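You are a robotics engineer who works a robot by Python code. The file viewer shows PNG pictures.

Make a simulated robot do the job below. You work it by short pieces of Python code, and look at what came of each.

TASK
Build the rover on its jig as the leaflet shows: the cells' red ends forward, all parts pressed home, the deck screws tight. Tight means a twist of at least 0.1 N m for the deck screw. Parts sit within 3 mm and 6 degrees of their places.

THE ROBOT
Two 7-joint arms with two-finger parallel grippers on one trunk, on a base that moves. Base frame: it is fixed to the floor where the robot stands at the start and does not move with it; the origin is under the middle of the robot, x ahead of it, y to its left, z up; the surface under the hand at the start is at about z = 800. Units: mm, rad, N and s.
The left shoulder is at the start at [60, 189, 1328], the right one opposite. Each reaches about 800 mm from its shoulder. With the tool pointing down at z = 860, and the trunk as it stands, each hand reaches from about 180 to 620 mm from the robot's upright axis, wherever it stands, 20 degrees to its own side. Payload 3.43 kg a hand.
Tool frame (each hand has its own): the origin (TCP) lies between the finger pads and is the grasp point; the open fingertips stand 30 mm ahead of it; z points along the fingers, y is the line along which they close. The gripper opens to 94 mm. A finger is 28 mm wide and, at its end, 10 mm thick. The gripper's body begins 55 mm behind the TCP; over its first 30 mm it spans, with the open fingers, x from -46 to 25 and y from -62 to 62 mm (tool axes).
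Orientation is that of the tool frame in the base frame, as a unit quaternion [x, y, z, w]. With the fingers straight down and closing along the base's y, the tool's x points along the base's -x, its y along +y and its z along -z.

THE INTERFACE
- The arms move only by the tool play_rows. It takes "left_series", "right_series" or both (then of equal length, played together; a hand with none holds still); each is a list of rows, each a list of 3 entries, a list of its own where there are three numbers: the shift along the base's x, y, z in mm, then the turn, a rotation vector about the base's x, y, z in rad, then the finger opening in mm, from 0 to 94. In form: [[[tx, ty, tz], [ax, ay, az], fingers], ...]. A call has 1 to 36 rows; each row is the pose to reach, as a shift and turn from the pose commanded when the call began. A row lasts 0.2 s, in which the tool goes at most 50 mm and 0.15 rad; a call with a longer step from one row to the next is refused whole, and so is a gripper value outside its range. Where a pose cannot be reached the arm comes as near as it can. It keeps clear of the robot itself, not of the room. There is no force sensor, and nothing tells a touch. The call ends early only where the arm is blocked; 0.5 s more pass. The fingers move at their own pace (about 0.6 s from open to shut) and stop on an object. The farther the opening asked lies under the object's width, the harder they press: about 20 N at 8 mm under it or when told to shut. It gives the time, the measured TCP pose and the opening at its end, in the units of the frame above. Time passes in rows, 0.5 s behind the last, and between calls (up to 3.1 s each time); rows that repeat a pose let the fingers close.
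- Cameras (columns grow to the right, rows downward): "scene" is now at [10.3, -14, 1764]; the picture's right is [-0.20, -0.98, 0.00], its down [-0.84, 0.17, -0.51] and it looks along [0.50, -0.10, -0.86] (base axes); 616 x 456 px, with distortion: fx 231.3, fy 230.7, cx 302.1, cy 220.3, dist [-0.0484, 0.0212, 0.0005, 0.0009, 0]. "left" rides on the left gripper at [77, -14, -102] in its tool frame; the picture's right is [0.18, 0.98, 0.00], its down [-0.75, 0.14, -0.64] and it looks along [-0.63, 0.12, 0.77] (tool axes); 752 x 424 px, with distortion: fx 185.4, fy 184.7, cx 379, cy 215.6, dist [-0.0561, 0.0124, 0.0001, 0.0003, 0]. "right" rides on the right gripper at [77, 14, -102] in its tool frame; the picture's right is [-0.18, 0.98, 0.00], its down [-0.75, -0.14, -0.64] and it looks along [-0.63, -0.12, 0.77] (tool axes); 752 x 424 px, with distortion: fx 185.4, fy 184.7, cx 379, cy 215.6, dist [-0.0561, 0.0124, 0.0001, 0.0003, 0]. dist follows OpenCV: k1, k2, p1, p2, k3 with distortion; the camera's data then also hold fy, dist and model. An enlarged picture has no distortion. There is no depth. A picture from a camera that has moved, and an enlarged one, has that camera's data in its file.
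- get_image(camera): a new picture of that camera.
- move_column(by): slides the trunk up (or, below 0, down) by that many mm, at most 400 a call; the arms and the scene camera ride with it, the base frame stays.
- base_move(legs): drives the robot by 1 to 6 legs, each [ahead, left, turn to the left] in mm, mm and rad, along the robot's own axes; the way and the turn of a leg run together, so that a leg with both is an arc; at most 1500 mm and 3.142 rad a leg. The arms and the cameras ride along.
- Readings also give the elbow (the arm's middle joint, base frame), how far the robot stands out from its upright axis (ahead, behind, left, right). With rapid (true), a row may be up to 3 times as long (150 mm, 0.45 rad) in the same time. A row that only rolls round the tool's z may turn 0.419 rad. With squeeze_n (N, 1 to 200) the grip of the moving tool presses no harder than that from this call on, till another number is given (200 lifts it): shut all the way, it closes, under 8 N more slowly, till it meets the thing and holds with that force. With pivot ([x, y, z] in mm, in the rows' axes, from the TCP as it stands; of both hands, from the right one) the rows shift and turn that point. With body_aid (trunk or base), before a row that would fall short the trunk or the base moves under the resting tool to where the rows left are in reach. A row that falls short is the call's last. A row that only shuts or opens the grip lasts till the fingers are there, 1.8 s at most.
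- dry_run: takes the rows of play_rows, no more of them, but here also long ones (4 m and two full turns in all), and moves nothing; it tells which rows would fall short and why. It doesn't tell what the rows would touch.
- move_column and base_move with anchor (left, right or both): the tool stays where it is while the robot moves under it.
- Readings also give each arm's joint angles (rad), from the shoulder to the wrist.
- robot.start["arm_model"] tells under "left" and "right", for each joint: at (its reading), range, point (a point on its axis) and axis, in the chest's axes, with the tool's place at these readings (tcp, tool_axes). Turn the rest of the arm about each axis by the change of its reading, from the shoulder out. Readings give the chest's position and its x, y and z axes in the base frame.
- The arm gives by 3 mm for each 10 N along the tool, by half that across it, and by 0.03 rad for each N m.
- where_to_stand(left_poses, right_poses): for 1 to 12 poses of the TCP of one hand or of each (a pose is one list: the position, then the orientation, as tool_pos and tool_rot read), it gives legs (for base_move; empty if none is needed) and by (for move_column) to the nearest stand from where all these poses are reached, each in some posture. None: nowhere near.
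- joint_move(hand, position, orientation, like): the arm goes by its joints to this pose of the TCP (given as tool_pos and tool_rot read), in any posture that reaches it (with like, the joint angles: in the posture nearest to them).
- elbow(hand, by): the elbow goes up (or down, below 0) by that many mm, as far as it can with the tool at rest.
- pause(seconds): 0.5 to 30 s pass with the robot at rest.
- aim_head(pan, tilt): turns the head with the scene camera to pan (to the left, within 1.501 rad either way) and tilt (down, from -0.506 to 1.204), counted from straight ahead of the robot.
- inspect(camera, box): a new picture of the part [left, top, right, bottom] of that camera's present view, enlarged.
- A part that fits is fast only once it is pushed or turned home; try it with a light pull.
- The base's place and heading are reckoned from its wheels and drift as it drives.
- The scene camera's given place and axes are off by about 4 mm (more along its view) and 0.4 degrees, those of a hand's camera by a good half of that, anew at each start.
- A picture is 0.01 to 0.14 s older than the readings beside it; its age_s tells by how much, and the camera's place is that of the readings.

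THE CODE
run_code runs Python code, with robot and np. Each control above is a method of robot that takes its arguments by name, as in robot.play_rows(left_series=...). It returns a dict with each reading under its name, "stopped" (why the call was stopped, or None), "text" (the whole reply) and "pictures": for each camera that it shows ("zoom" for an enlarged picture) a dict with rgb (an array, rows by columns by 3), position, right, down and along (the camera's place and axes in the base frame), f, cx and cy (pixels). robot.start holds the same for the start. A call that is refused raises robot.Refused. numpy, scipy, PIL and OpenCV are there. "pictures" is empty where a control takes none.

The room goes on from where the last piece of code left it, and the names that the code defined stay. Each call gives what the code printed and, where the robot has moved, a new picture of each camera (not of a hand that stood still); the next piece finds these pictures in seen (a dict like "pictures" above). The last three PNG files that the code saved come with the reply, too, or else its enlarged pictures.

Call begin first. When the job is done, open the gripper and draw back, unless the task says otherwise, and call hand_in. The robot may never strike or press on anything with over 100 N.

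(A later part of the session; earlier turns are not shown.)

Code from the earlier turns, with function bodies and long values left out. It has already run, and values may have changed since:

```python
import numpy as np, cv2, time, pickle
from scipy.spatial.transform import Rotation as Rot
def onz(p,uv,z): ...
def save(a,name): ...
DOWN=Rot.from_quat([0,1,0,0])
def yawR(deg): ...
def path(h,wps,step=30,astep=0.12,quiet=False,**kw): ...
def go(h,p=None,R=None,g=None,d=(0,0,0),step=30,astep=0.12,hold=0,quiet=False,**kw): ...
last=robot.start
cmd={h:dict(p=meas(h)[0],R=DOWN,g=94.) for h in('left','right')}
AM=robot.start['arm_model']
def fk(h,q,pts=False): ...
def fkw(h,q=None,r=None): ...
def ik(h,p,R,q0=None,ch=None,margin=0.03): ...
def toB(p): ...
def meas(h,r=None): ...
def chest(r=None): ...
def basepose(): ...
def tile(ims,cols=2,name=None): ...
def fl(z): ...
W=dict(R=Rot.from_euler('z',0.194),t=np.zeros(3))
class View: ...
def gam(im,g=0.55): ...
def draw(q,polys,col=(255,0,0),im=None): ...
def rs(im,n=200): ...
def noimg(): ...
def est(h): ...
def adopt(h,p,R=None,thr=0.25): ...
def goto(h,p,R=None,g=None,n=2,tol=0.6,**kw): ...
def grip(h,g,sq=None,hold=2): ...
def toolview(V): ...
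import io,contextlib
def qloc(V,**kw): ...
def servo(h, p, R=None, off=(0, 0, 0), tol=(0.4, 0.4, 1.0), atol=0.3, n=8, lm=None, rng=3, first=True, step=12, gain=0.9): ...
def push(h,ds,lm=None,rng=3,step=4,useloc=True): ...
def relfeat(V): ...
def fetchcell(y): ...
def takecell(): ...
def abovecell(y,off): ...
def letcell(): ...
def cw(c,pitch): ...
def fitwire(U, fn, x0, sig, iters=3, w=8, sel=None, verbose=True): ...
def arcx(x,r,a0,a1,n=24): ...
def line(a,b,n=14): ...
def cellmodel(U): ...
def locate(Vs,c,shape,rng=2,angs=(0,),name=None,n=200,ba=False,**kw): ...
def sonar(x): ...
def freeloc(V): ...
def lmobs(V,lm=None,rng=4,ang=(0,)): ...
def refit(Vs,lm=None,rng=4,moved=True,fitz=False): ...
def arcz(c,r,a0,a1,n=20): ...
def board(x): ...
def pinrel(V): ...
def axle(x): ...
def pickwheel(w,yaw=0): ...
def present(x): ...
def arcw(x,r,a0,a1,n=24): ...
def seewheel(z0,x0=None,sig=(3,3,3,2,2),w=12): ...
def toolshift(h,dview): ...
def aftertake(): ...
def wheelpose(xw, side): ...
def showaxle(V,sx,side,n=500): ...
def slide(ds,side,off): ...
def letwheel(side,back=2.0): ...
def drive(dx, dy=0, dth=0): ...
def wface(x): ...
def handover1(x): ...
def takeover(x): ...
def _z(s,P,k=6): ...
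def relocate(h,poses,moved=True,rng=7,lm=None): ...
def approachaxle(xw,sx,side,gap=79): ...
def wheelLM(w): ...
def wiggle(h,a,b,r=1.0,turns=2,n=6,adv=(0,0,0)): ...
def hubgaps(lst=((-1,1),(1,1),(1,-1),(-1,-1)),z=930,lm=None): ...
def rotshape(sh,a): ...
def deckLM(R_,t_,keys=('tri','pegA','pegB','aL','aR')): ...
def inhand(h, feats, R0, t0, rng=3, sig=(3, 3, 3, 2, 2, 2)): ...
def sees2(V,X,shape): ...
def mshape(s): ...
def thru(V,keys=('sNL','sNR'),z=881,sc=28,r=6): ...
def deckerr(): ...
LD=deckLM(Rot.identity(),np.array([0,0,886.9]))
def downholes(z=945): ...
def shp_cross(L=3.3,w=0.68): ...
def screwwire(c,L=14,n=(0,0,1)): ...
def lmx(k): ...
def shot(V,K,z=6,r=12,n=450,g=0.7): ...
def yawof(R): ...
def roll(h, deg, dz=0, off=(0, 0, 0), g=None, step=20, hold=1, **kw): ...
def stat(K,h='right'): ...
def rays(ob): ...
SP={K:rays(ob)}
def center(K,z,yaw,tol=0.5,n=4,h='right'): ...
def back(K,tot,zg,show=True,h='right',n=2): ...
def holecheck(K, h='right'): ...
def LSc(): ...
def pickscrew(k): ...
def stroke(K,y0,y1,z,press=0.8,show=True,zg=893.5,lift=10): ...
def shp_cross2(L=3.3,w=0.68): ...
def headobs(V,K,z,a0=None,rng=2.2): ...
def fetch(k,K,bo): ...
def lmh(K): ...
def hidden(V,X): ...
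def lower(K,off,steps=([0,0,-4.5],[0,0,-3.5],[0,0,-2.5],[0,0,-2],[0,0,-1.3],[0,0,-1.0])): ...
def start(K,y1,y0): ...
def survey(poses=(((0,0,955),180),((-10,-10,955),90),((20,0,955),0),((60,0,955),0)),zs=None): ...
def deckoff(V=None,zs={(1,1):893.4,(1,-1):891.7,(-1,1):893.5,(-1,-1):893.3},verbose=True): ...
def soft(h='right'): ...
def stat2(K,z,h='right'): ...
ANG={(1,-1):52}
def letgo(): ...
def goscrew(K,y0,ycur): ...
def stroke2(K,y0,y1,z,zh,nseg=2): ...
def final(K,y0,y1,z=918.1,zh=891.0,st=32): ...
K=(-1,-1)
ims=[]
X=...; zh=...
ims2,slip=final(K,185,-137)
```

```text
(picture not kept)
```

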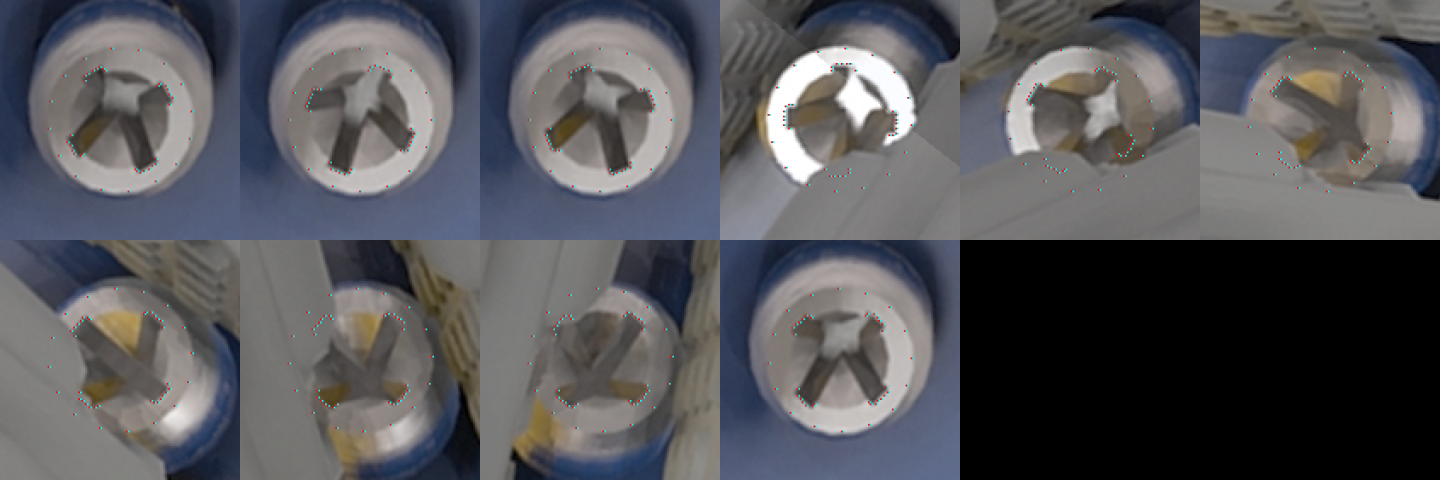

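```python
ANG[K]=48
K=(1,1); SP[K]=np.array([44.3,49.3,893.4])
goscrew(K,192,185)
ims=[]; zh=893.4
for i in range(3):
    im,X=stroke2(K,192,-50,918.8 if i<2 else 918.6,zh); ims.append(im); zh-=0.67
ims2,slip=final(K,192,-50,z=918.3,zh=891.2,st=30.25); print(slip); tile([rs(i,240) for i in ims+ims2],6,'a.png')
```

```text
refit yaw -0.33 t [ 0.34 -0.08  0.  ] res [0.02 0.05 0.05] [['pegA', 'aL', 'aR']]
  servo 3 err [-0.19 -0.27 -0.  ] rot [-0.36  0.02 -0.07] tcp [ 44.11  49.03 918.8 ]
  yaw -168.1 tcp [ 43.73  49.28 918.33] cmd-at [ 0.38 -0.25  0.47] yawlag 0.01 gap 9.7 | head [44.39 49.4 ] ang 9.0 rel 87 sc 0.36 
  yaw 71.1 tcp [ 44.51  50.39 918.19] cmd-at [-0.41 -1.36  0.27] yawlag 0.17 gap 9.7 | head [44.33 49.45] ang 68.0 rel 87 sc 0.33 
  yaw -50.1 tcp [ 45.07  49.13 918.13] cmd-at [-0.96 -0.1  -0.  ] yawlag 0.01 gap 9.7 | head [44.49 49.38] ang 40.0 rel 0 sc 0.38 
right gap 14.8
  head [ 44.36  49.41 892.74] [(40.0, 0.53), (40.0, 0.5), (38.0, 0.51)]
  servo 6 err [ 0.9  -0.06 -0.74] rot [-0.31 -0.18  0.04] tcp [ 45.26  49.35 918.06]
  yaw -167.9 tcp [ 45.01  49.66 918.01] cmd-at [ 0.25 -0.32  0.05] yawlag 0.11 gap 9.9 | head [44.5  49.43] ang 40.0 rel 28 sc 0.32 
  yaw 71.4 tcp [ 44.05  48.93 917.84] cmd-at [ 1.2   0.41 -0.12] yawlag 0.36 gap 9.9 | head [44.43 49.44] ang 7.0 rel 26 sc 0.29 
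  yaw -49.9 tcp [ 44.45  49.56 917.48] cmd-at [ 0.81 -0.21 -0.09] yawlag 0.05 gap 9.9 | head [44.71 48.91] ang 67.0 rel 27 sc 0.35 
right gap 14.8
  head [ 44.53  49.43 892.06] [(65.0, 0.53), (65.0, 0.47), (65.0, 0.51)]
  servo 2 err [-0.34  0.21 -0.35] rot [-0.13 -0.16  0.29] tcp [ 44.19  49.64 918.25]
  yaw -167.8 tcp [ 44.13  49.3  918.2 ] cmd-at [0.06 0.34 0.05] yawlag -0.06 gap 9.4 | head [44.63 49.41] ang 65.0 rel 53 sc 0.34 
  yaw 71.6 tcp [ 44.33  50.05 917.84] cmd-at [-0.14 -0.41  0.11] yawlag 0.32 gap 9.4 | head [44.4  49.43] ang 36.0 rel 54 sc 0.32 
  yaw -49.8 tcp [ 45.1   48.57 917.51] cmd-at [-0.91  1.07  0.14] yawlag -0.07 gap 9.4 | head [44.8  48.82] ang 7.0 rel 57 sc 0.36 
right gap 14.9
  head [ 44.5   49.38 891.3 ] [(7.0, 0.54), (7.0, 0.5), (5.0, 0.48)]
  servo 6 err [-1.13 -0.26 -0.22] rot [0.25 0.15 0.05] tcp [ 43.37  49.13 918.08]
  yaw -167.9 tcp [ 43.76  48.99 918.61] cmd-at [-0.39  0.14 -0.52] yawlag 0.02 gap 9.5 | head [44.56 49.38] ang 5.0 rel 83 sc 0.40 
  yaw 161.9 tcp [ 43.69  49.49 919.05] cmd-at [-0.32 -0.37 -1.  ] yawlag 0.09 gap 9.4 | head [44.23 49.58] ang 67.0 rel 85 sc 0.41 
  yaw 131.6 tcp [ 43.99  50.12 918.85] cmd-at [-0.63 -0.99 -0.84] yawlag 0.05 gap 9.6 | head [44.41 49.49] ang 38.0 rel 86 sc 0.42 
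  yaw 101.4 tcp [ 44.21  50.22 918.95] cmd-at [-0.84 -1.1  -0.99] yawlag 0.13 gap 9.6 | head [44.35 49.46] ang 7.0 rel 86 sc 0.37 
  yaw 71.0 tcp [ 44.74  50.12 918.6 ] cmd-at [-1.38 -0.99 -0.68] yawlag -0.09 gap 9.6 | head [44.32 49.33] ang 67.0 rel 86 sc 0.40 
  yaw 40.7 tcp [ 45.17  49.85 918.67] cmd-at [-1.81 -0.72 -0.79] yawlag -0.06 gap 9.6 | head [44.38 49.4 ] ang 38.0 rel 87 sc 0.43 
  yaw 10.8 tcp [ 45.28  49.66 918.69] cmd-at [-1.91 -0.53 -0.84] yawlag 0.29 gap 9.6 | head [44.16 49.56] ang 12.0 rel 1 sc 0.42 
  yaw -19.5 tcp [ 44.86  49.06 918.72] cmd-at [-1.5   0.07 -0.91] yawlag 0.22 gap 9.3 | head [44.26 49.46] ang 0.0 rel 19 sc 0.31 
  yaw -50.3 tcp [ 44.22  51.19 917.88] cmd-at [-0.86 -2.07 -0.12] yawlag -0.31 gap 9.5 | head [42.6  50.26] ang 21.0 rel 71 sc 0.32 NOLM
right gap 15.5
  head [ 44.49  49.45 890.95] [(71.0, 0.54), (71.0, 0.48), (71.0, 0.5)]
0
at 1829 s; pictures: scene, right, n.png, a.png
```

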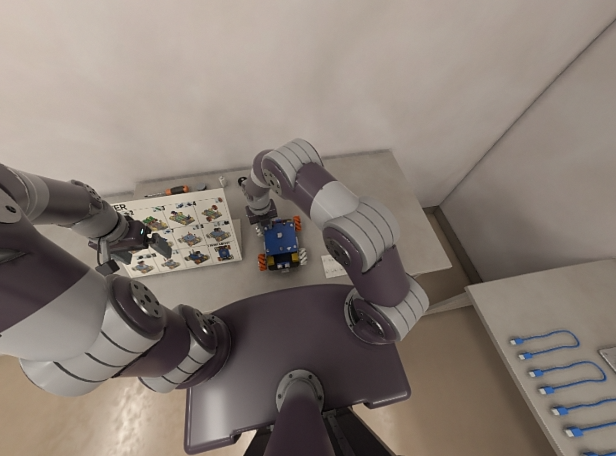

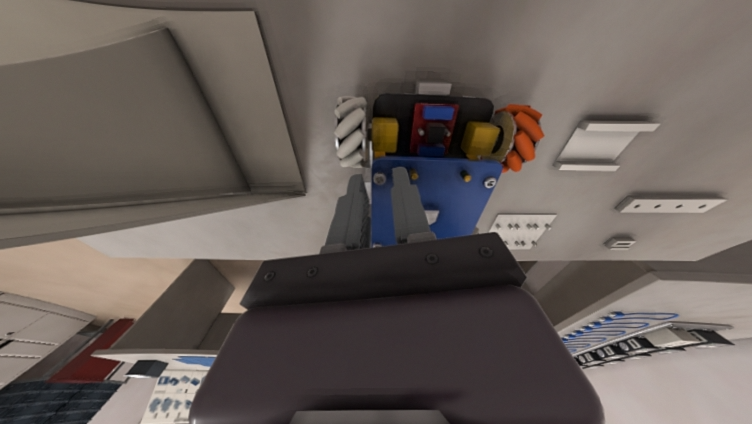

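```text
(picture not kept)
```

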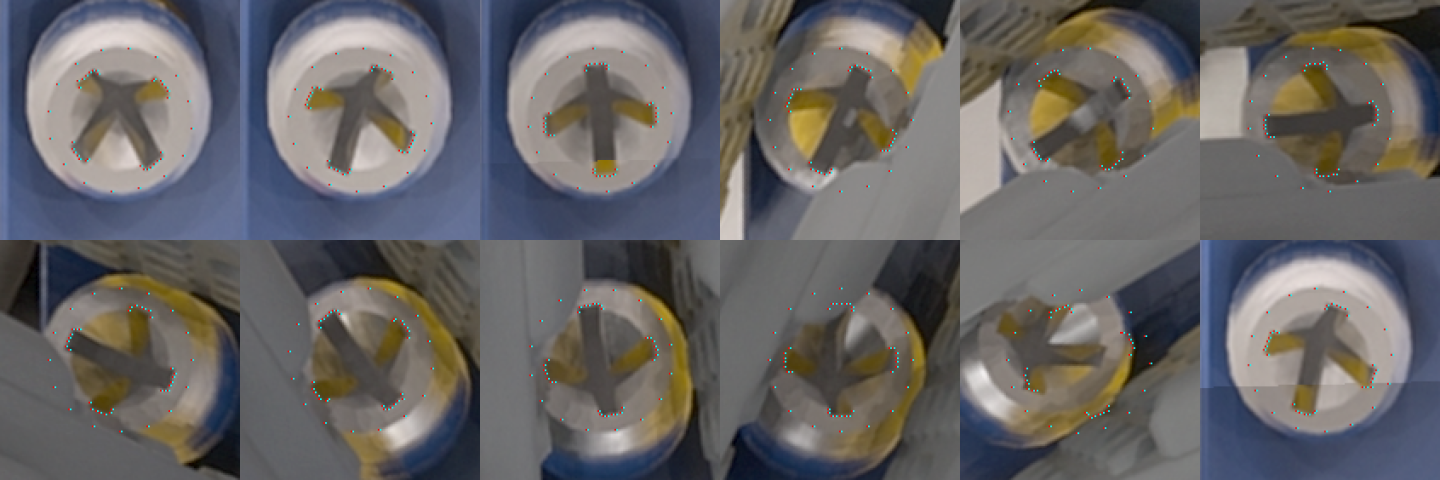

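```python
ims2,slip=final(K,192,0,z=918.1,zh=890.9,st=32); print(slip); tile([rs(i,240) for i in ims2],7,'a.png')
```

```text
servo 5 err [-0.39 -0.35  0.02] rot [0.24 0.17 0.04] tcp [ 44.1   49.1  918.12]
  yaw -168.1 tcp [ 43.92  49.15 918.42] cmd-at [ 0.18 -0.04 -0.31] yawlag -0.10 gap 9.5 | head [44.53 49.43] ang 72.0 rel 60 sc 0.35 
  yaw 160.2 tcp [ 43.91  49.54 918.46] cmd-at [ 0.19 -0.43 -0.39] yawlag 0.18 gap 9.6 | head [44.44 49.46] ang 72.0 rel 2 sc 0.38 
  yaw 128.1 tcp [ 43.76  50.34 918.58] cmd-at [ 0.34 -1.23 -0.54] yawlag 0.03 gap 9.3 | head [46.67 47.18] ang 1.0 rel 53 sc 0.32 
  yaw 96.3 tcp [ 44.2   49.92 918.56] cmd-at [-0.1  -0.82 -0.56] yawlag 0.25 gap 9.2 | head [44.42 49.44] ang 59.0 rel 53 sc 0.31 
  yaw 64.1 tcp [ 44.99  50.34 918.36] cmd-at [-0.89 -1.24 -0.4 ] yawlag 0.08 gap 9.3 | head [44.43 49.43] ang 59.0 rel 85 sc 0.40 
  yaw 31.7 tcp [ 45.1   49.68 918.3 ] cmd-at [-1.   -0.58 -0.39] yawlag -0.31 gap 9.2 | head [45.71 47.57] ang 5.0 rel 63 sc 0.34 
  yaw 0.4 tcp [ 44.22  49.17 918.53] cmd-at [-0.12 -0.07 -0.65] yawlag 0.38 gap 9.5 | head [44.48 49.31] ang 55.0 rel 55 sc 0.33 
right gap 15.1
  head [ 44.43  49.41 890.79] [(56.0, 0.51), (56.0, 0.47), (56.0, 0.52)]
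0
at 1858 s; pictures: scene, n.png, a.png
```

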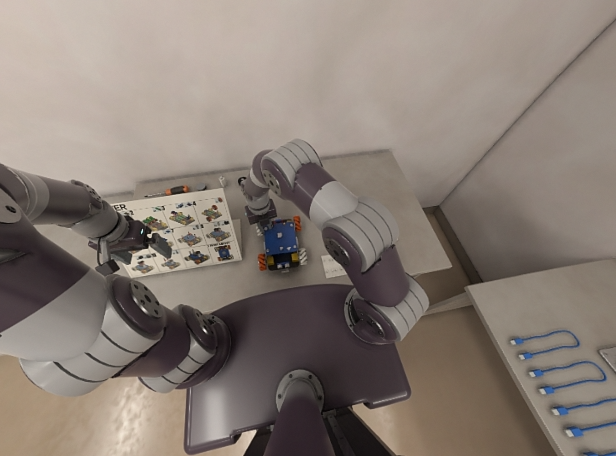

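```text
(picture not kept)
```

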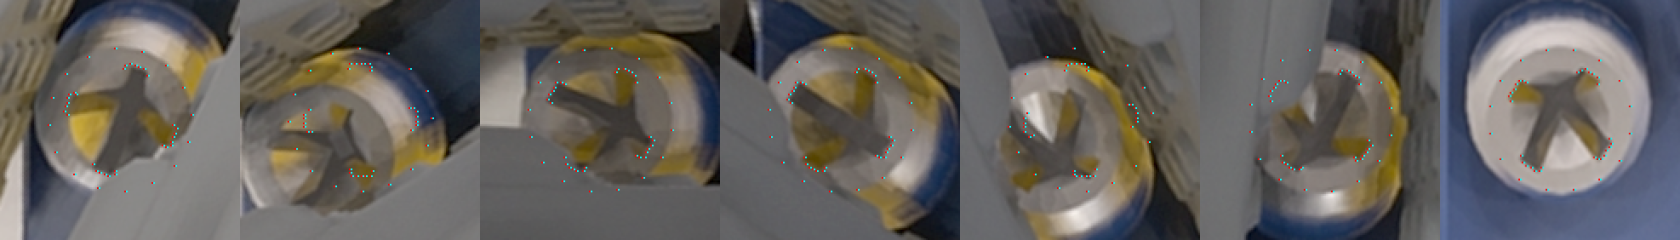

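```python
ANG[(1,1)]=56
go('right',d=[0,0,40],quiet=True,free=False,g=40); roll('right',-192,step=23)
e,T=est('right'); adopt('right',e,T)
go('right',p=[60,-60,1020],R=DOWN,free=False)
print(last['text'])
print(fkw('left')[2].round(0)); print(fkw('right')[2].round(0))
def pose7(p,R): return [float(x) for x in toB(p)]+[float(x) for x in (W['R']*R).as_quat()]
for nm,ps in dict(sd=[pose7([375,440,825],yawR(90)),pose7([375,440,1000],yawR(90))],sd2=[pose7([375,440,825],yawR(-90))],cam=[pose7([285,600,830],yawR(0))],mast=[pose7([362,228,850],yawR(0)),pose7([363,138,830],yawR(0))]).items():
    r=robot.where_to_stand(left_poses=ps); print(nm,r['text'])
```

```text
right meas [  61.39  -64.89 1019.66] err [ 1.39 -4.89 -0.34] roterr(deg) [-0.1   0.13 -0.03] gap 40.1 stopped None t 1863.8
clock: 1863.8
left_tool_pos: [388.2, 245.4, 1137.4]
left_tool_rot: [-0.099, 0.995, -0.002, -0.003]
left_finger_gap: 89.4
left_joint angles: [0.524, 0.087, 0.052, 2.314, -0.002, 0.691, -0.546]
left_elbow: [240.7, 112.3, 1528.5]
right_tool_pos: [637.0, -110.6, 1020.8]
right_tool_rot: [-0.098, 0.995, -0.001, -0.001]
right_finger_gap: 40.1
right_joint angles: [-0.272, 0.456, 0.531, 1.511, 0.0, 0.646, 0.297]
right_elbow: [467.1, -198.8, 1419.7]
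right joints allow a turn about the tool's z of: [2.618, -3.316]
trunk travel left (down, up): [-792.0, 198.0]
robot x, y, heading: [173.0, -135.1, 0.218]
stands out: [508.0, 257.0, 384.0, 269.0]
chest position: [174.6, -132.0, 1218.9]
chest axes: [[0.9758, 0.2185, -0.0012], [-0.2185, 0.9758, -0.0007], [0.0011, 0.001, 1.0]]
head pan, tilt: [-0.197, 1.033]
[[-343.  195. 1118.]
 [-343.  195. 1218.]
 [-332.  203. 1376.]
 [-284.  232. 1529.]
 [-214.  274. 1484.]
 [-114.  335. 1342.]
 [-114.  335. 1272.]]
[[-334. -183. 1118.]
 [-334. -182. 1218.]
 [-268. -162. 1361.]
 [-123. -118. 1420.]
 [ -46.  -95. 1371.]
 [  59.  -63. 1224.]
 [  59.  -63. 1154.]]
sd legs: [[225.0, 225.0, 0.0], [0.0, 0.0, -0.262]]
by: 0.0
sd2 legs: [[225.0, 225.0, 0.0], [0.0, 0.0, -0.262]]
by: 0.0
cam legs: [[225.0, 225.0, 0.0]]
by: 0.0
mast legs: [[225.0, 0.0, 0.0], [0.0, 0.0, -0.262]]
by: 0.0
at 1864 s; pictures: scene, right
```

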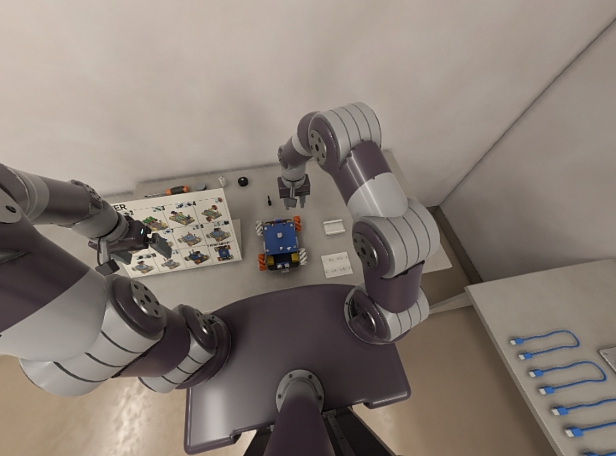

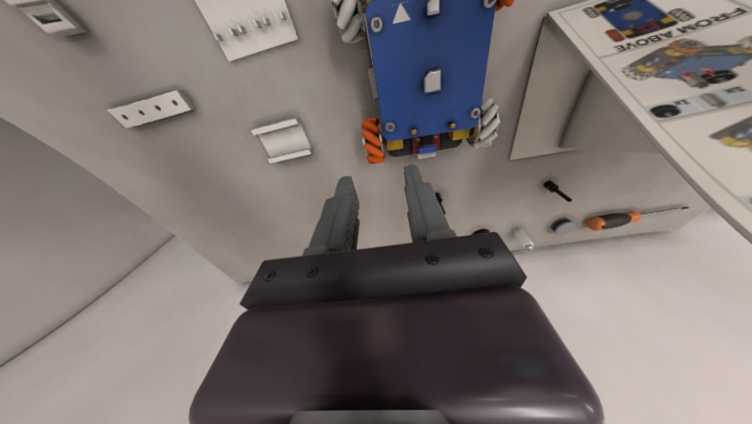

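```python
def ikat(h,p,R,bx,by,cz,q0=None,hd=0):
    ch=(np.array([bx+2,by+2,cz]),Rot.from_euler('z',hd).as_matrix())
    q,e,ea=ik(h,p,R,q0=q0,ch=ch); c,C=ch; tcp,T,P,A=fk(h,q,True)
    return q.round(2),round(e,1),round(ea,3),(P@C.T+c).round(0)
for bx,by,cz in [(-185,215,1220),(-185,215,1260),(-200,230,1240)]:
    for p,yw in [((375,450,815),90),((375,450,815),-90),((375,450,1000),-90),((375,450,1150),-90),((285,600,830),0)]:
        q,e,ea,P=ikat('left',p,yawR(yw),bx,by,cz,q0=[0.1,0.7,0,1.3,0,0.5,np.radians(yw)]); print((bx,by,cz),p,yw,q,e,ea,P[3],P[5])
V=View('right'); V.area(812,(330,420),(380,620),6,25)
save(V.top(812,(320,430),(380,640),5,20),'a.png')
```

```text
(-185, 215, 1220) (375, 450, 815) 90 [ 0.09  1.42  0.1   1.01 -0.    0.62  1.48] 0.0 0.0 [ 191.  434. 1220.] [ 375.  450. 1020.]
(-185, 215, 1220) (375, 450, 815) -90 [ 0.09  1.41  0.1   1.01 -0.    0.62 -1.66] 0.0 0.0 [ 191.  434. 1220.] [ 375.  450. 1020.]
(-185, 215, 1220) (375, 450, 1000) -90 [ 0.09  0.94  0.09  1.3  -0.    0.81 -1.66] 0.0 0.0 [ 156.  431. 1366.] [ 375.  450. 1205.]
(-185, 215, 1220) (375, 450, 1150) -90 [ 0.09  0.76 -0.22  1.56 -0.    0.93 -1.66] 10.7 0.11 [  95.  426. 1453.] [ 345.  447. 1346.]
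(-185, 215, 1220) (285, 600, 830) 0 [ 0.44  1.2   0.23  1.29 -0.    0.43 -0.44] 0.0 0.0 [ 155.  539. 1267.] [ 285.  600. 1035.]
(-185, 215, 1260) (375, 450, 815) 90 [ 0.09  1.57  0.06  0.89 -0.    0.63  1.48] 0.0 0.0 [ 189.  434. 1219.] [ 375.  450. 1020.]
(-185, 215, 1260) (375, 450, 815) -90 [ 0.09  1.57  0.06  0.89 -0.    0.63 -1.66] 0.0 0.0 [ 189.  434. 1219.] [ 375.  450. 1020.]
(-185, 215, 1260) (375, 450, 1000) -90 [ 0.09  1.02  0.11  1.27 -0.    0.74 -1.66] 0.0 0.0 [ 167.  432. 1380.] [ 375.  450. 1205.]
(-185, 215, 1260) (375, 450, 1150) -90 [ 0.09  0.86 -0.21  1.52 -0.    0.93 -1.66] 5.4 0.056 [ 116.  427. 1472.] [ 360.  449. 1351.]
(-185, 215, 1260) (285, 600, 830) 0 [ 0.44  1.33  0.21  1.19 -0.    0.41 -0.44] 0.0 0.0 [ 158.  540. 1269.] [ 285.  600. 1035.]
(-200, 230, 1240) (375, 450, 815) 90 [ 0.06  1.56  0.03  0.86 -0.    0.69  1.52] 0.0 0.0 [ 176.  439. 1206.] [ 375.  450. 1020.]
(-200, 230, 1240) (375, 450, 815) -90 [ 0.06  1.55  0.03  0.86 -0.    0.69 -1.63] 0.0 0.0 [ 176.  439. 1206.] [ 375.  450. 1020.]
(-200, 230, 1240) (375, 450, 1000) -90 [ 0.06  1.04  0.07  1.21 -0.    0.83 -1.63] 0.0 0.0 [ 153.  438. 1363.] [ 375.  450. 1205.]
(-200, 230, 1240) (375, 450, 1150) -90 [ 0.06  0.84 -0.22  1.49 -0.    0.93 -1.63] 9.9 0.102 [  97.  435. 1456.] [ 347.  448. 1347.]
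(-200, 230, 1240) (285, 600, 830) 0 [ 0.4   1.28  0.2   1.21 -0.    0.45 -0.4 ] 0.0 0.0 [ 148.  543. 1264.] [ 285.  600. 1035.]
at 1864 s; pictures: scene, n.png, a.png
```

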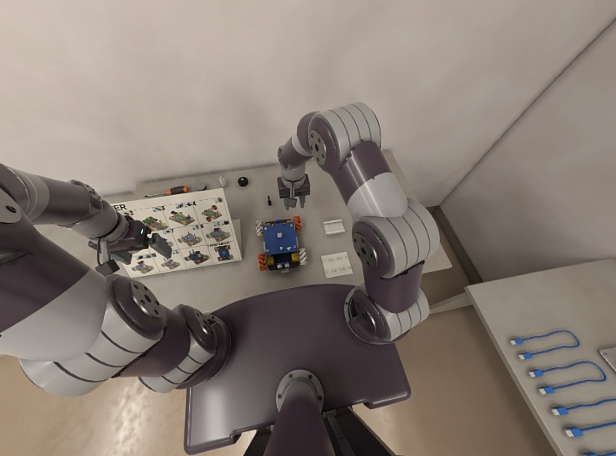

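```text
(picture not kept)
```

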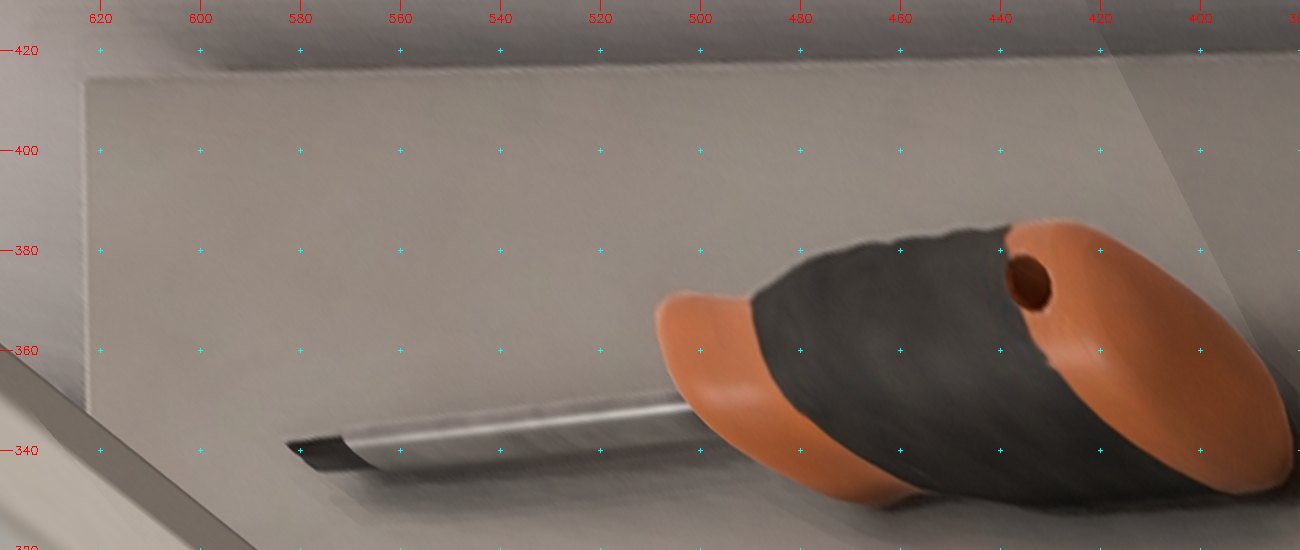

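```python
e,T=est('right'); adopt('right',e,T)
go('right',p=[-60,-250,1100],R=DOWN,free=False)
e,T=est('left'); adopt('left',e,T); print(AM['left']['range'])
go('left',p=[-200,500,1100],R=DOWN,free=False)
go('left',p=[-300,520,900],R=DOWN,free=False)
VL=View('left'); save(gam(fl(VL.full),0.7),'a.png')
```

```text
right meas [ -60.95 -248.31 1099.86] err [-0.95  1.69 -0.14] roterr(deg) [ 0.22 -0.14 -0.5 ] gap 40.1 stopped None t 1867.0
[[-2.25147, 2.25147], [-0.31416, 2.70526], [-0.45379, 1.65806], [0.03491, 2.56563], [-2.86234, 2.86234], [-2.00713, 0.95993], [-3.00197, 3.00197]]
left meas [-202.4   499.6  1099.76] err [-2.4  -0.4  -0.24] roterr(deg) [-0.09  0.24  0.08] gap 89.4 stopped None t 1869.4
left meas [-301.52  520.5   900.96] err [-1.52  0.5   0.96] roterr(deg) [0.01 0.11 0.08] gap 89.4 stopped None t 1872.0
at 1873 s; pictures: scene, right, left, n.png, a.png
```

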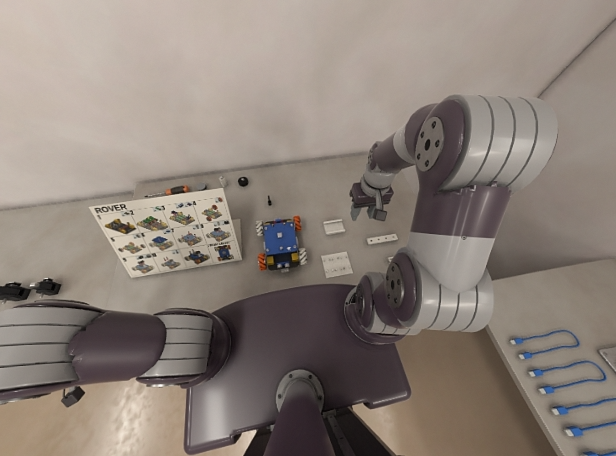

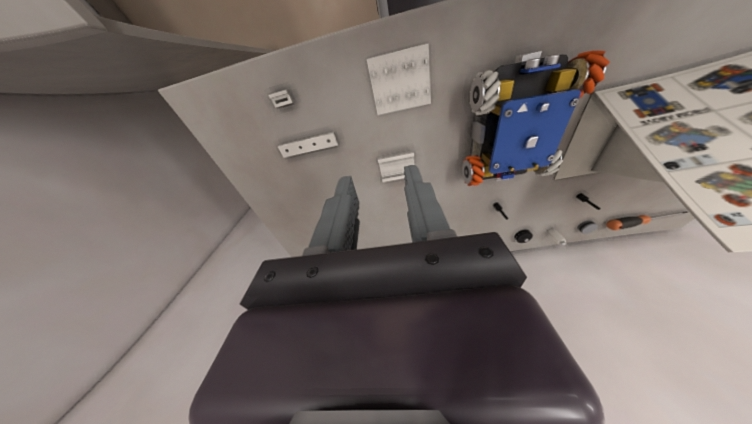

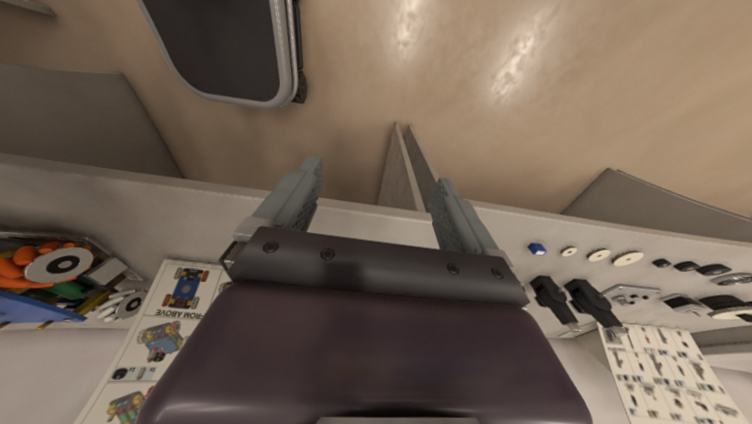

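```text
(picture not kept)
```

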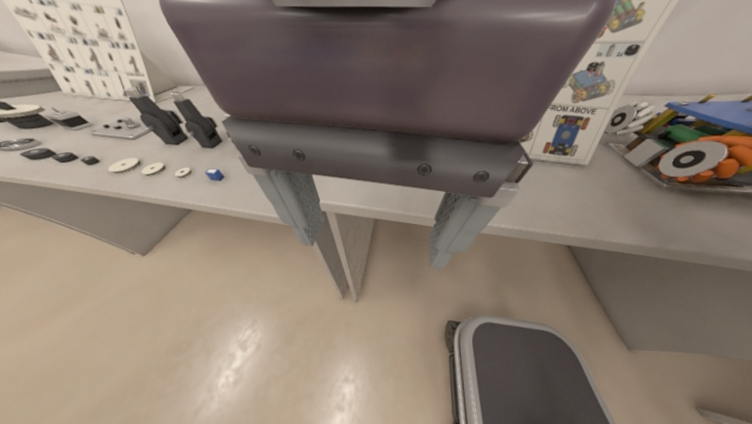

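```python
p=VL.full
for nm,uv,z in [('panel foot',(396,123),0),('panel2 foot',(410,125),0),('right panel foot',(122,73),0),('base corner wheel',(306,100),60),('base front',(240,103),250),('panel back',(380,195),0)]:
    print(nm,onz(p,np.array(uv,float),z))
print(basepose())
```

```text
panel foot [-164.62  631.85    0.  ]
panel2 foot [-168.89  703.59    0.  ]
right panel foot [-155.08 -617.75    0.  ]
base corner wheel [-199.87  208.86   60.  ]
base front [-186.76   29.56  250.  ]
panel back [276.34 634.74   0.  ]
(array([-398.44,    1.84]), np.float64(0.021134387838256885))
at 1873 s; pictures: none, as the robot has not moved
```

```python
go('left',p=[-220,480,1100],R=DOWN,free=False,quiet=True)
go('left',p=[-120,260,1180],R=DOWN,free=False)
print(chest()[0],last['left_joint angles'])
drive(210,205,0)
print(basepose(),chest()[0],cmd['left']['p'],meas('left')[0],cmd['right']['p'],meas('right')[0])
```

```text
left meas [-121.72  261.42 1183.06] err [-1.72  1.42  3.06] roterr(deg) [0.13 0.1  0.08] gap 89.4 stopped None t 1877.6
[-396.78    3.54 1218.36] [0.272, -0.133, 0.063, 2.344, -0.002, 0.869, -0.293]
drive None (array([-179.67,  203.03]), np.float64(0.02813438783825689)) [  94.72  465.23 1182.26] [ 156.78  -43.64 1100.56]
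(array([-179.67,  203.03]), np.float64(0.02813438783825689)) [-181.49  207.17 1216.96] [  94.72  465.23 1182.26] [  94.72  465.23 1182.26] [ 156.78  -43.64 1100.56] [ 156.78  -43.64 1100.56]
at 1880 s; pictures: scene, right, left
```

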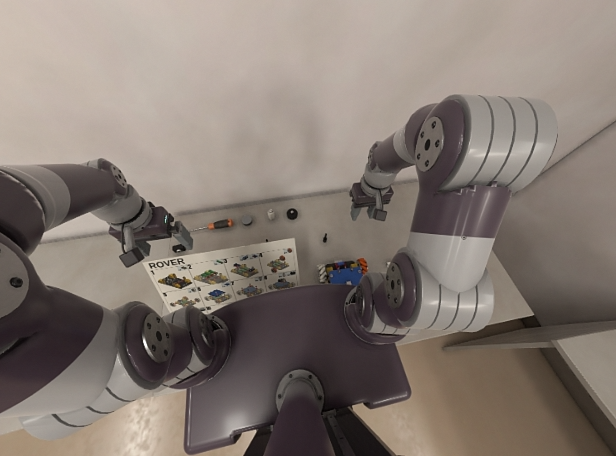

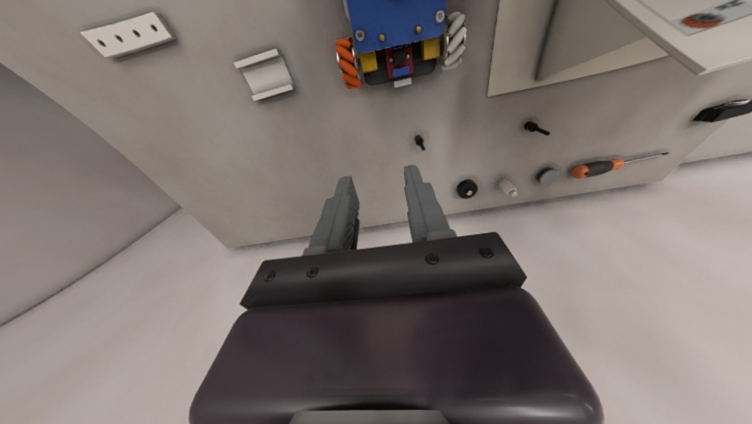

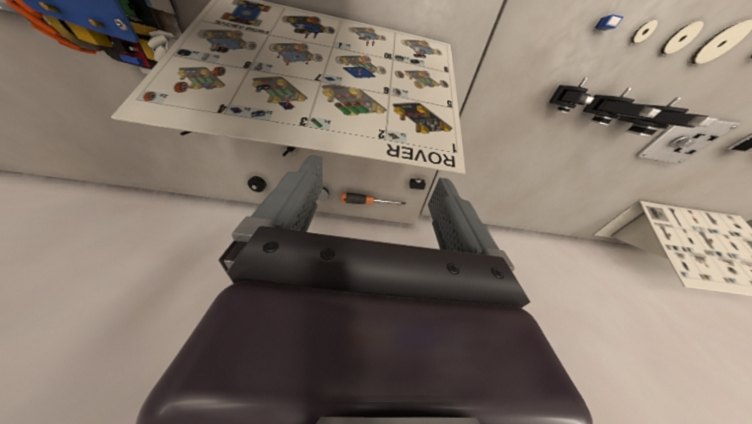

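```python
path('left',[dict(p=[200,455,1150],R=DOWN),dict(p=[285,455,1110]),dict(p=[320,460,930])],free=False)
print(last['left_joint angles'],fkw('left')[2][3],chest()[0])
V1=View('left'); V1.area(812,(330,390),(380,620),6,20)
save(V1.top(812,(320,450),(370,650),6,10),'a.png')
```

```text
left meas [324.08 458.74 931.06] err [ 4.08 -1.26  1.06] roterr(deg) [0.13 0.1  0.2 ] gap 89.4 stopped None t 1884.3
[0.11, 0.916, 0.204, 1.485, -0.003, 0.538, -0.131] [ 155.15  436.52 1353.37] [-178.57  206.99 1218.36]
at 1885 s; pictures: scene, left, n.png, a.png
```

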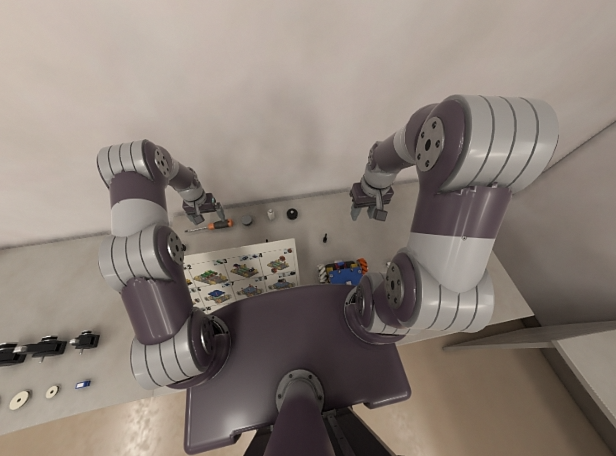

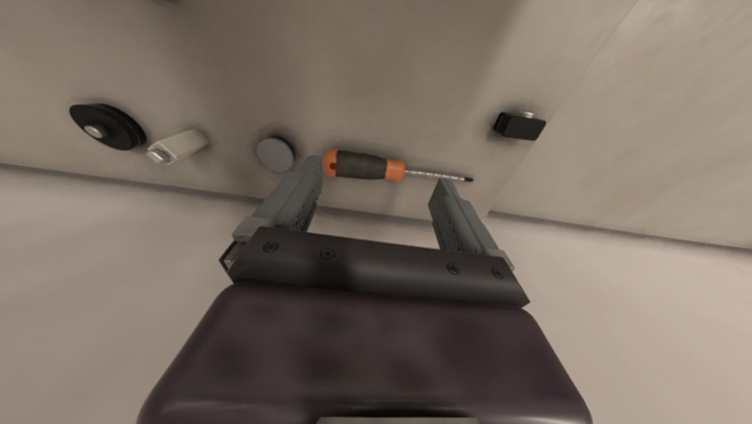

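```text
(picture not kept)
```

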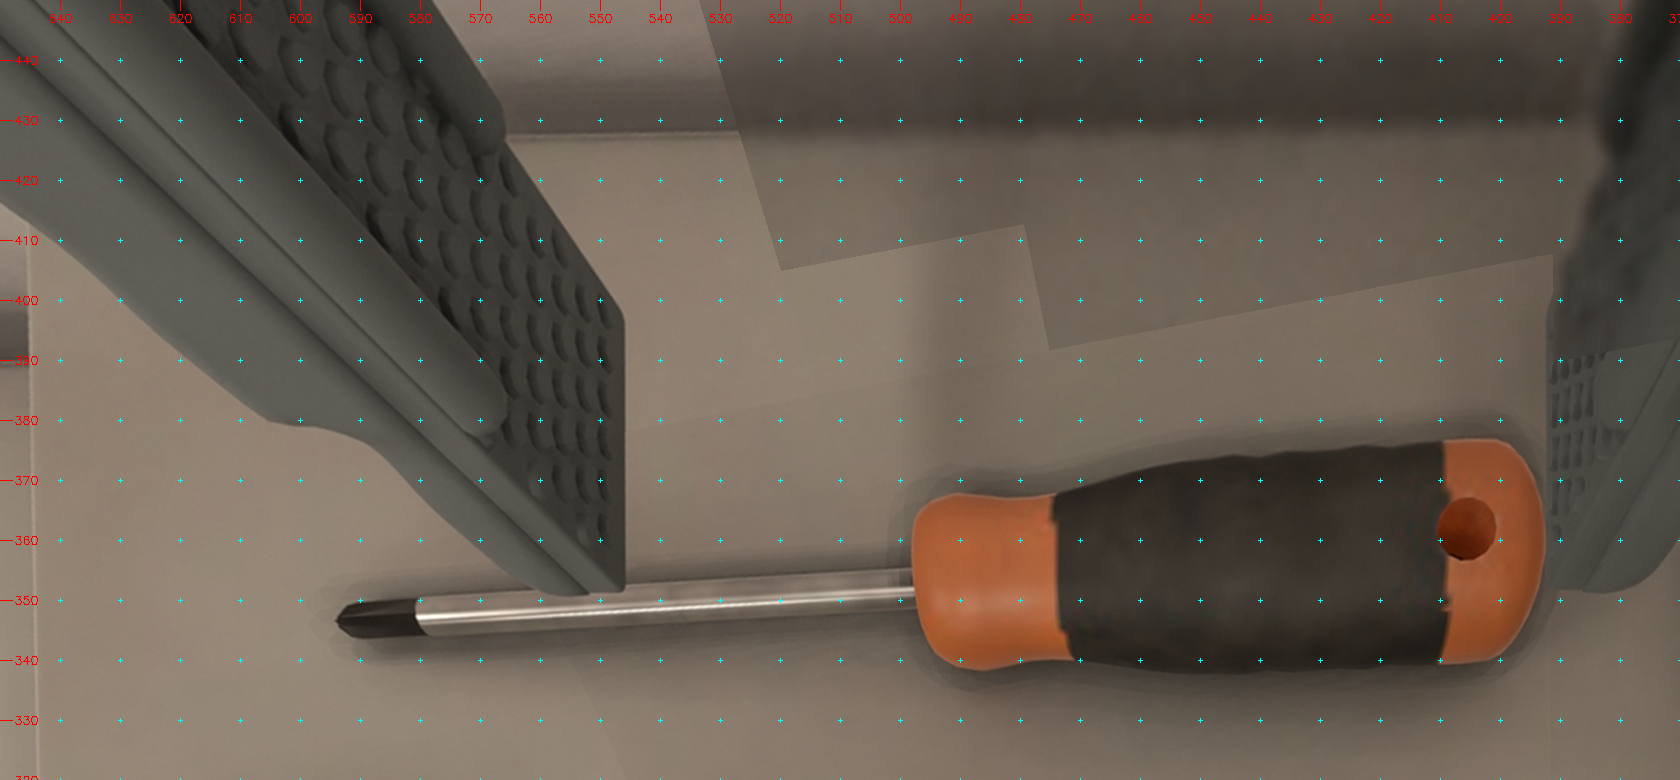

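```python
go('left',p=[335,470,940],R=yawR(-90),free=False)
V2=View('left'); V2.area(812,(330,380),(380,610),6,20)
go('left',p=[300,420,900],R=yawR(-45),free=False)
V3=View('left'); V3.area(812,(330,380),(380,610),6,20)
print(V1.o,V2.o,V3.o)
tile([V2.top(812,(320,400),(370,620),6,10),V3.top(812,(320,400),(370,620),6,10)],1,'a.png')
```

```text
left meas [335.14 470.2  940.56] err [0.14 0.2  0.56] roterr(deg) [-0.22  0.27  0.  ] gap 89.4 stopped None t 1888.1
left meas [299.9  420.33 899.46] err [-0.1   0.33 -0.54] roterr(deg) [ 0.11  0.2  -0.11] gap 89.4 stopped None t 1890.3
[ 250.25  444.05 1033.58] [ 322.05  544.65 1042.02] [ 237.66  463.35 1001.35]
at 1891 s; pictures: scene, left, n.png, a.png
```

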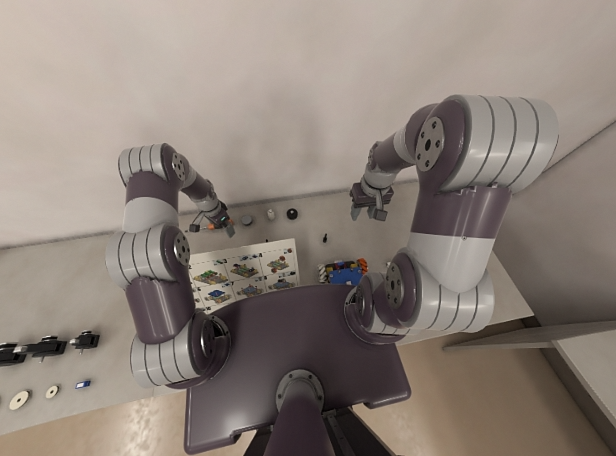

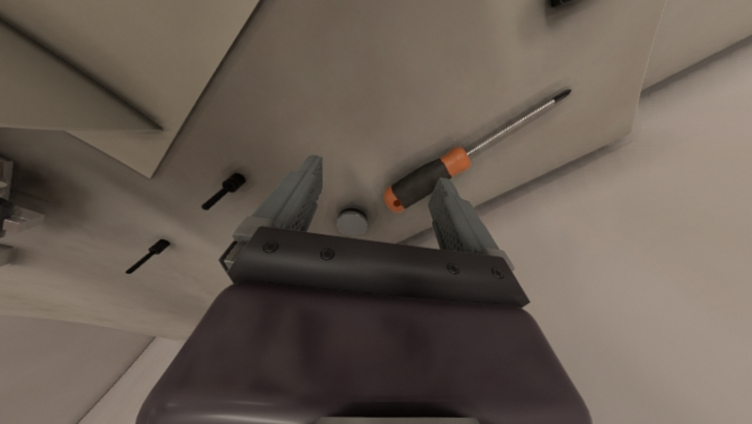

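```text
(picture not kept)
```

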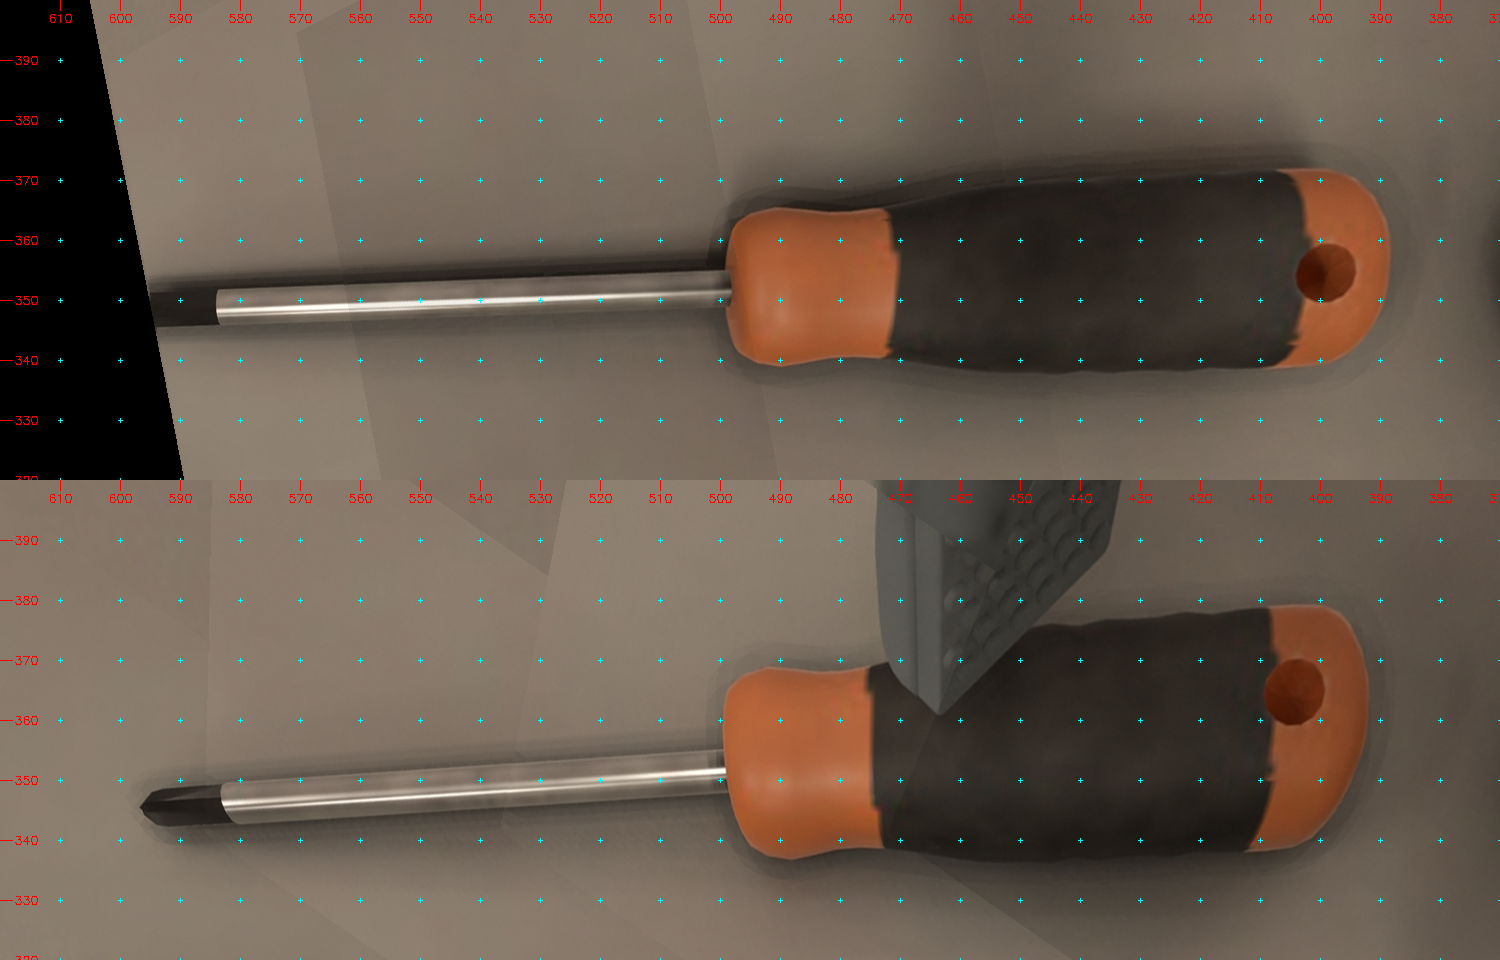

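```python
sdir=np.array([-0.031,1,-0.061]); sdir/=np.linalg.norm(sdir)
sdg=np.array([353.05,468,813.3])
zt=np.array([0,0,-1.]); zt-=sdir*(zt@sdir); zt/=np.linalg.norm(zt)
RSD=Rot.from_matrix(np.c_[sdir,np.cross(zt,sdir),zt]); print(np.degrees((RSD*yawR(-90).inv()).as_rotvec()))
PSD=sdg-zt*20
SD0=dict(p=PSD.copy(),R=RSD,base=basepose())
go('left',p=PSD+[0,0,60],R=RSD,g=56,free=False)
goto('left',PSD+[0,0,22],RSD,n=2,tol=0.8,free=False)
goto('left',PSD,RSD,n=2,tol=0.7,free=False,step=8)
V=View('left'); V.area(812,(330,380),(400,560),4,25)
q=V.virt(sdg,60,900,up=(0,-1,0))
save(draw(q,[[sdg-sdir*75,sdg+sdir*132]],im=gam(q,0.7)),'a.png')
```

```text
[-3.49 -0.05  1.78]
left meas [354.45 468.89 893.26] err [ 1.44 -0.32  0.  ] roterr(deg) [-0.02 -0.01 -0.05] gap 55.5 stopped None t 1892.6
left at [353.37 469.06 855.25] off [ 0.36 -0.15 -0.01] rot [-0.05 -0.09  0.03] gap 55.5
left at [353.17 467.68 832.22] off [ 0.15 -1.54 -1.05] rot [ 0.   -0.1   0.06] gap 55.5
at 1900 s; pictures: scene, left, n.png, a.png
```

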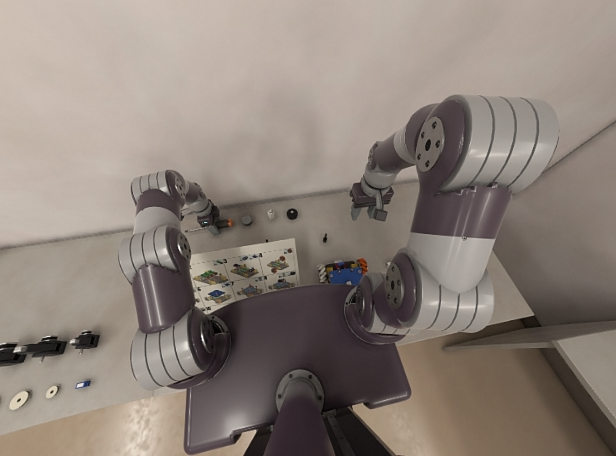

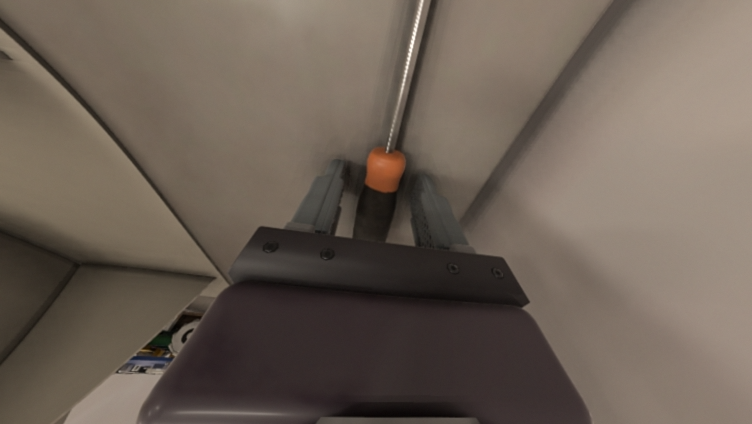

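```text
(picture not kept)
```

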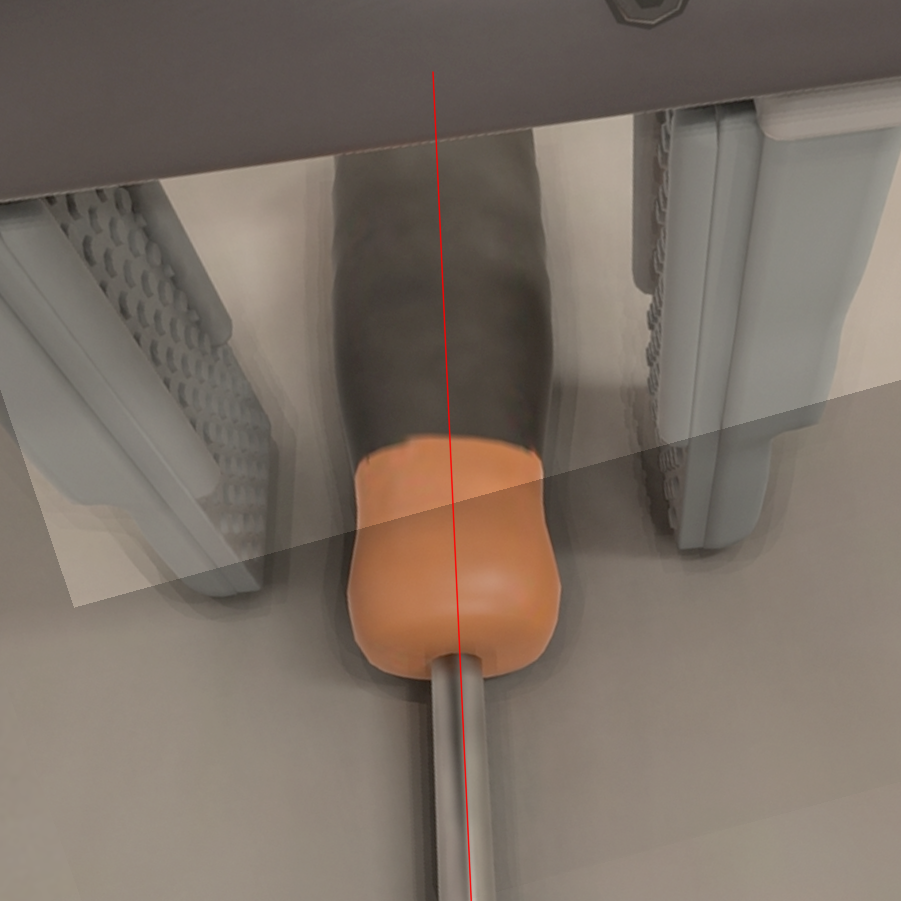

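```python
print(soft('left')); SD0['pg']=est('left')[0]
go('left',d=[0,0,12],step=4,quiet=True,free=False); go('left',d=[-10,0,70],step=15,free=False)
V=View('left'); V.cover([V.p+V.R.apply([x,0,20]) for x in (30,60,90)],5,40)
U=toolview(V)
im=U.plane([-50,0,-20],[0,-1,0],[1,0,0],30,60,6,10)
save(gam(im,0.7),'a.png')
```

```text
(31.4, 31.1)
left meas [343.04 468.42 914.86] err [-0.13  0.74  0.65] roterr(deg) [-0.17  0.17  0.01] gap 31.1 stopped None t 1906.4
at 1907 s; pictures: scene, left, n.png, a.png
```

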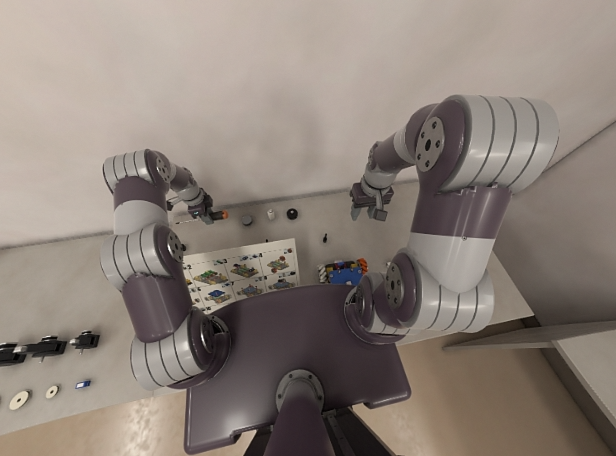

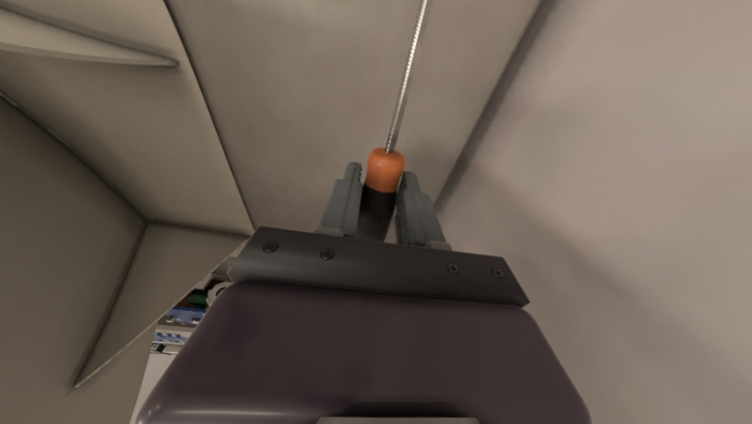

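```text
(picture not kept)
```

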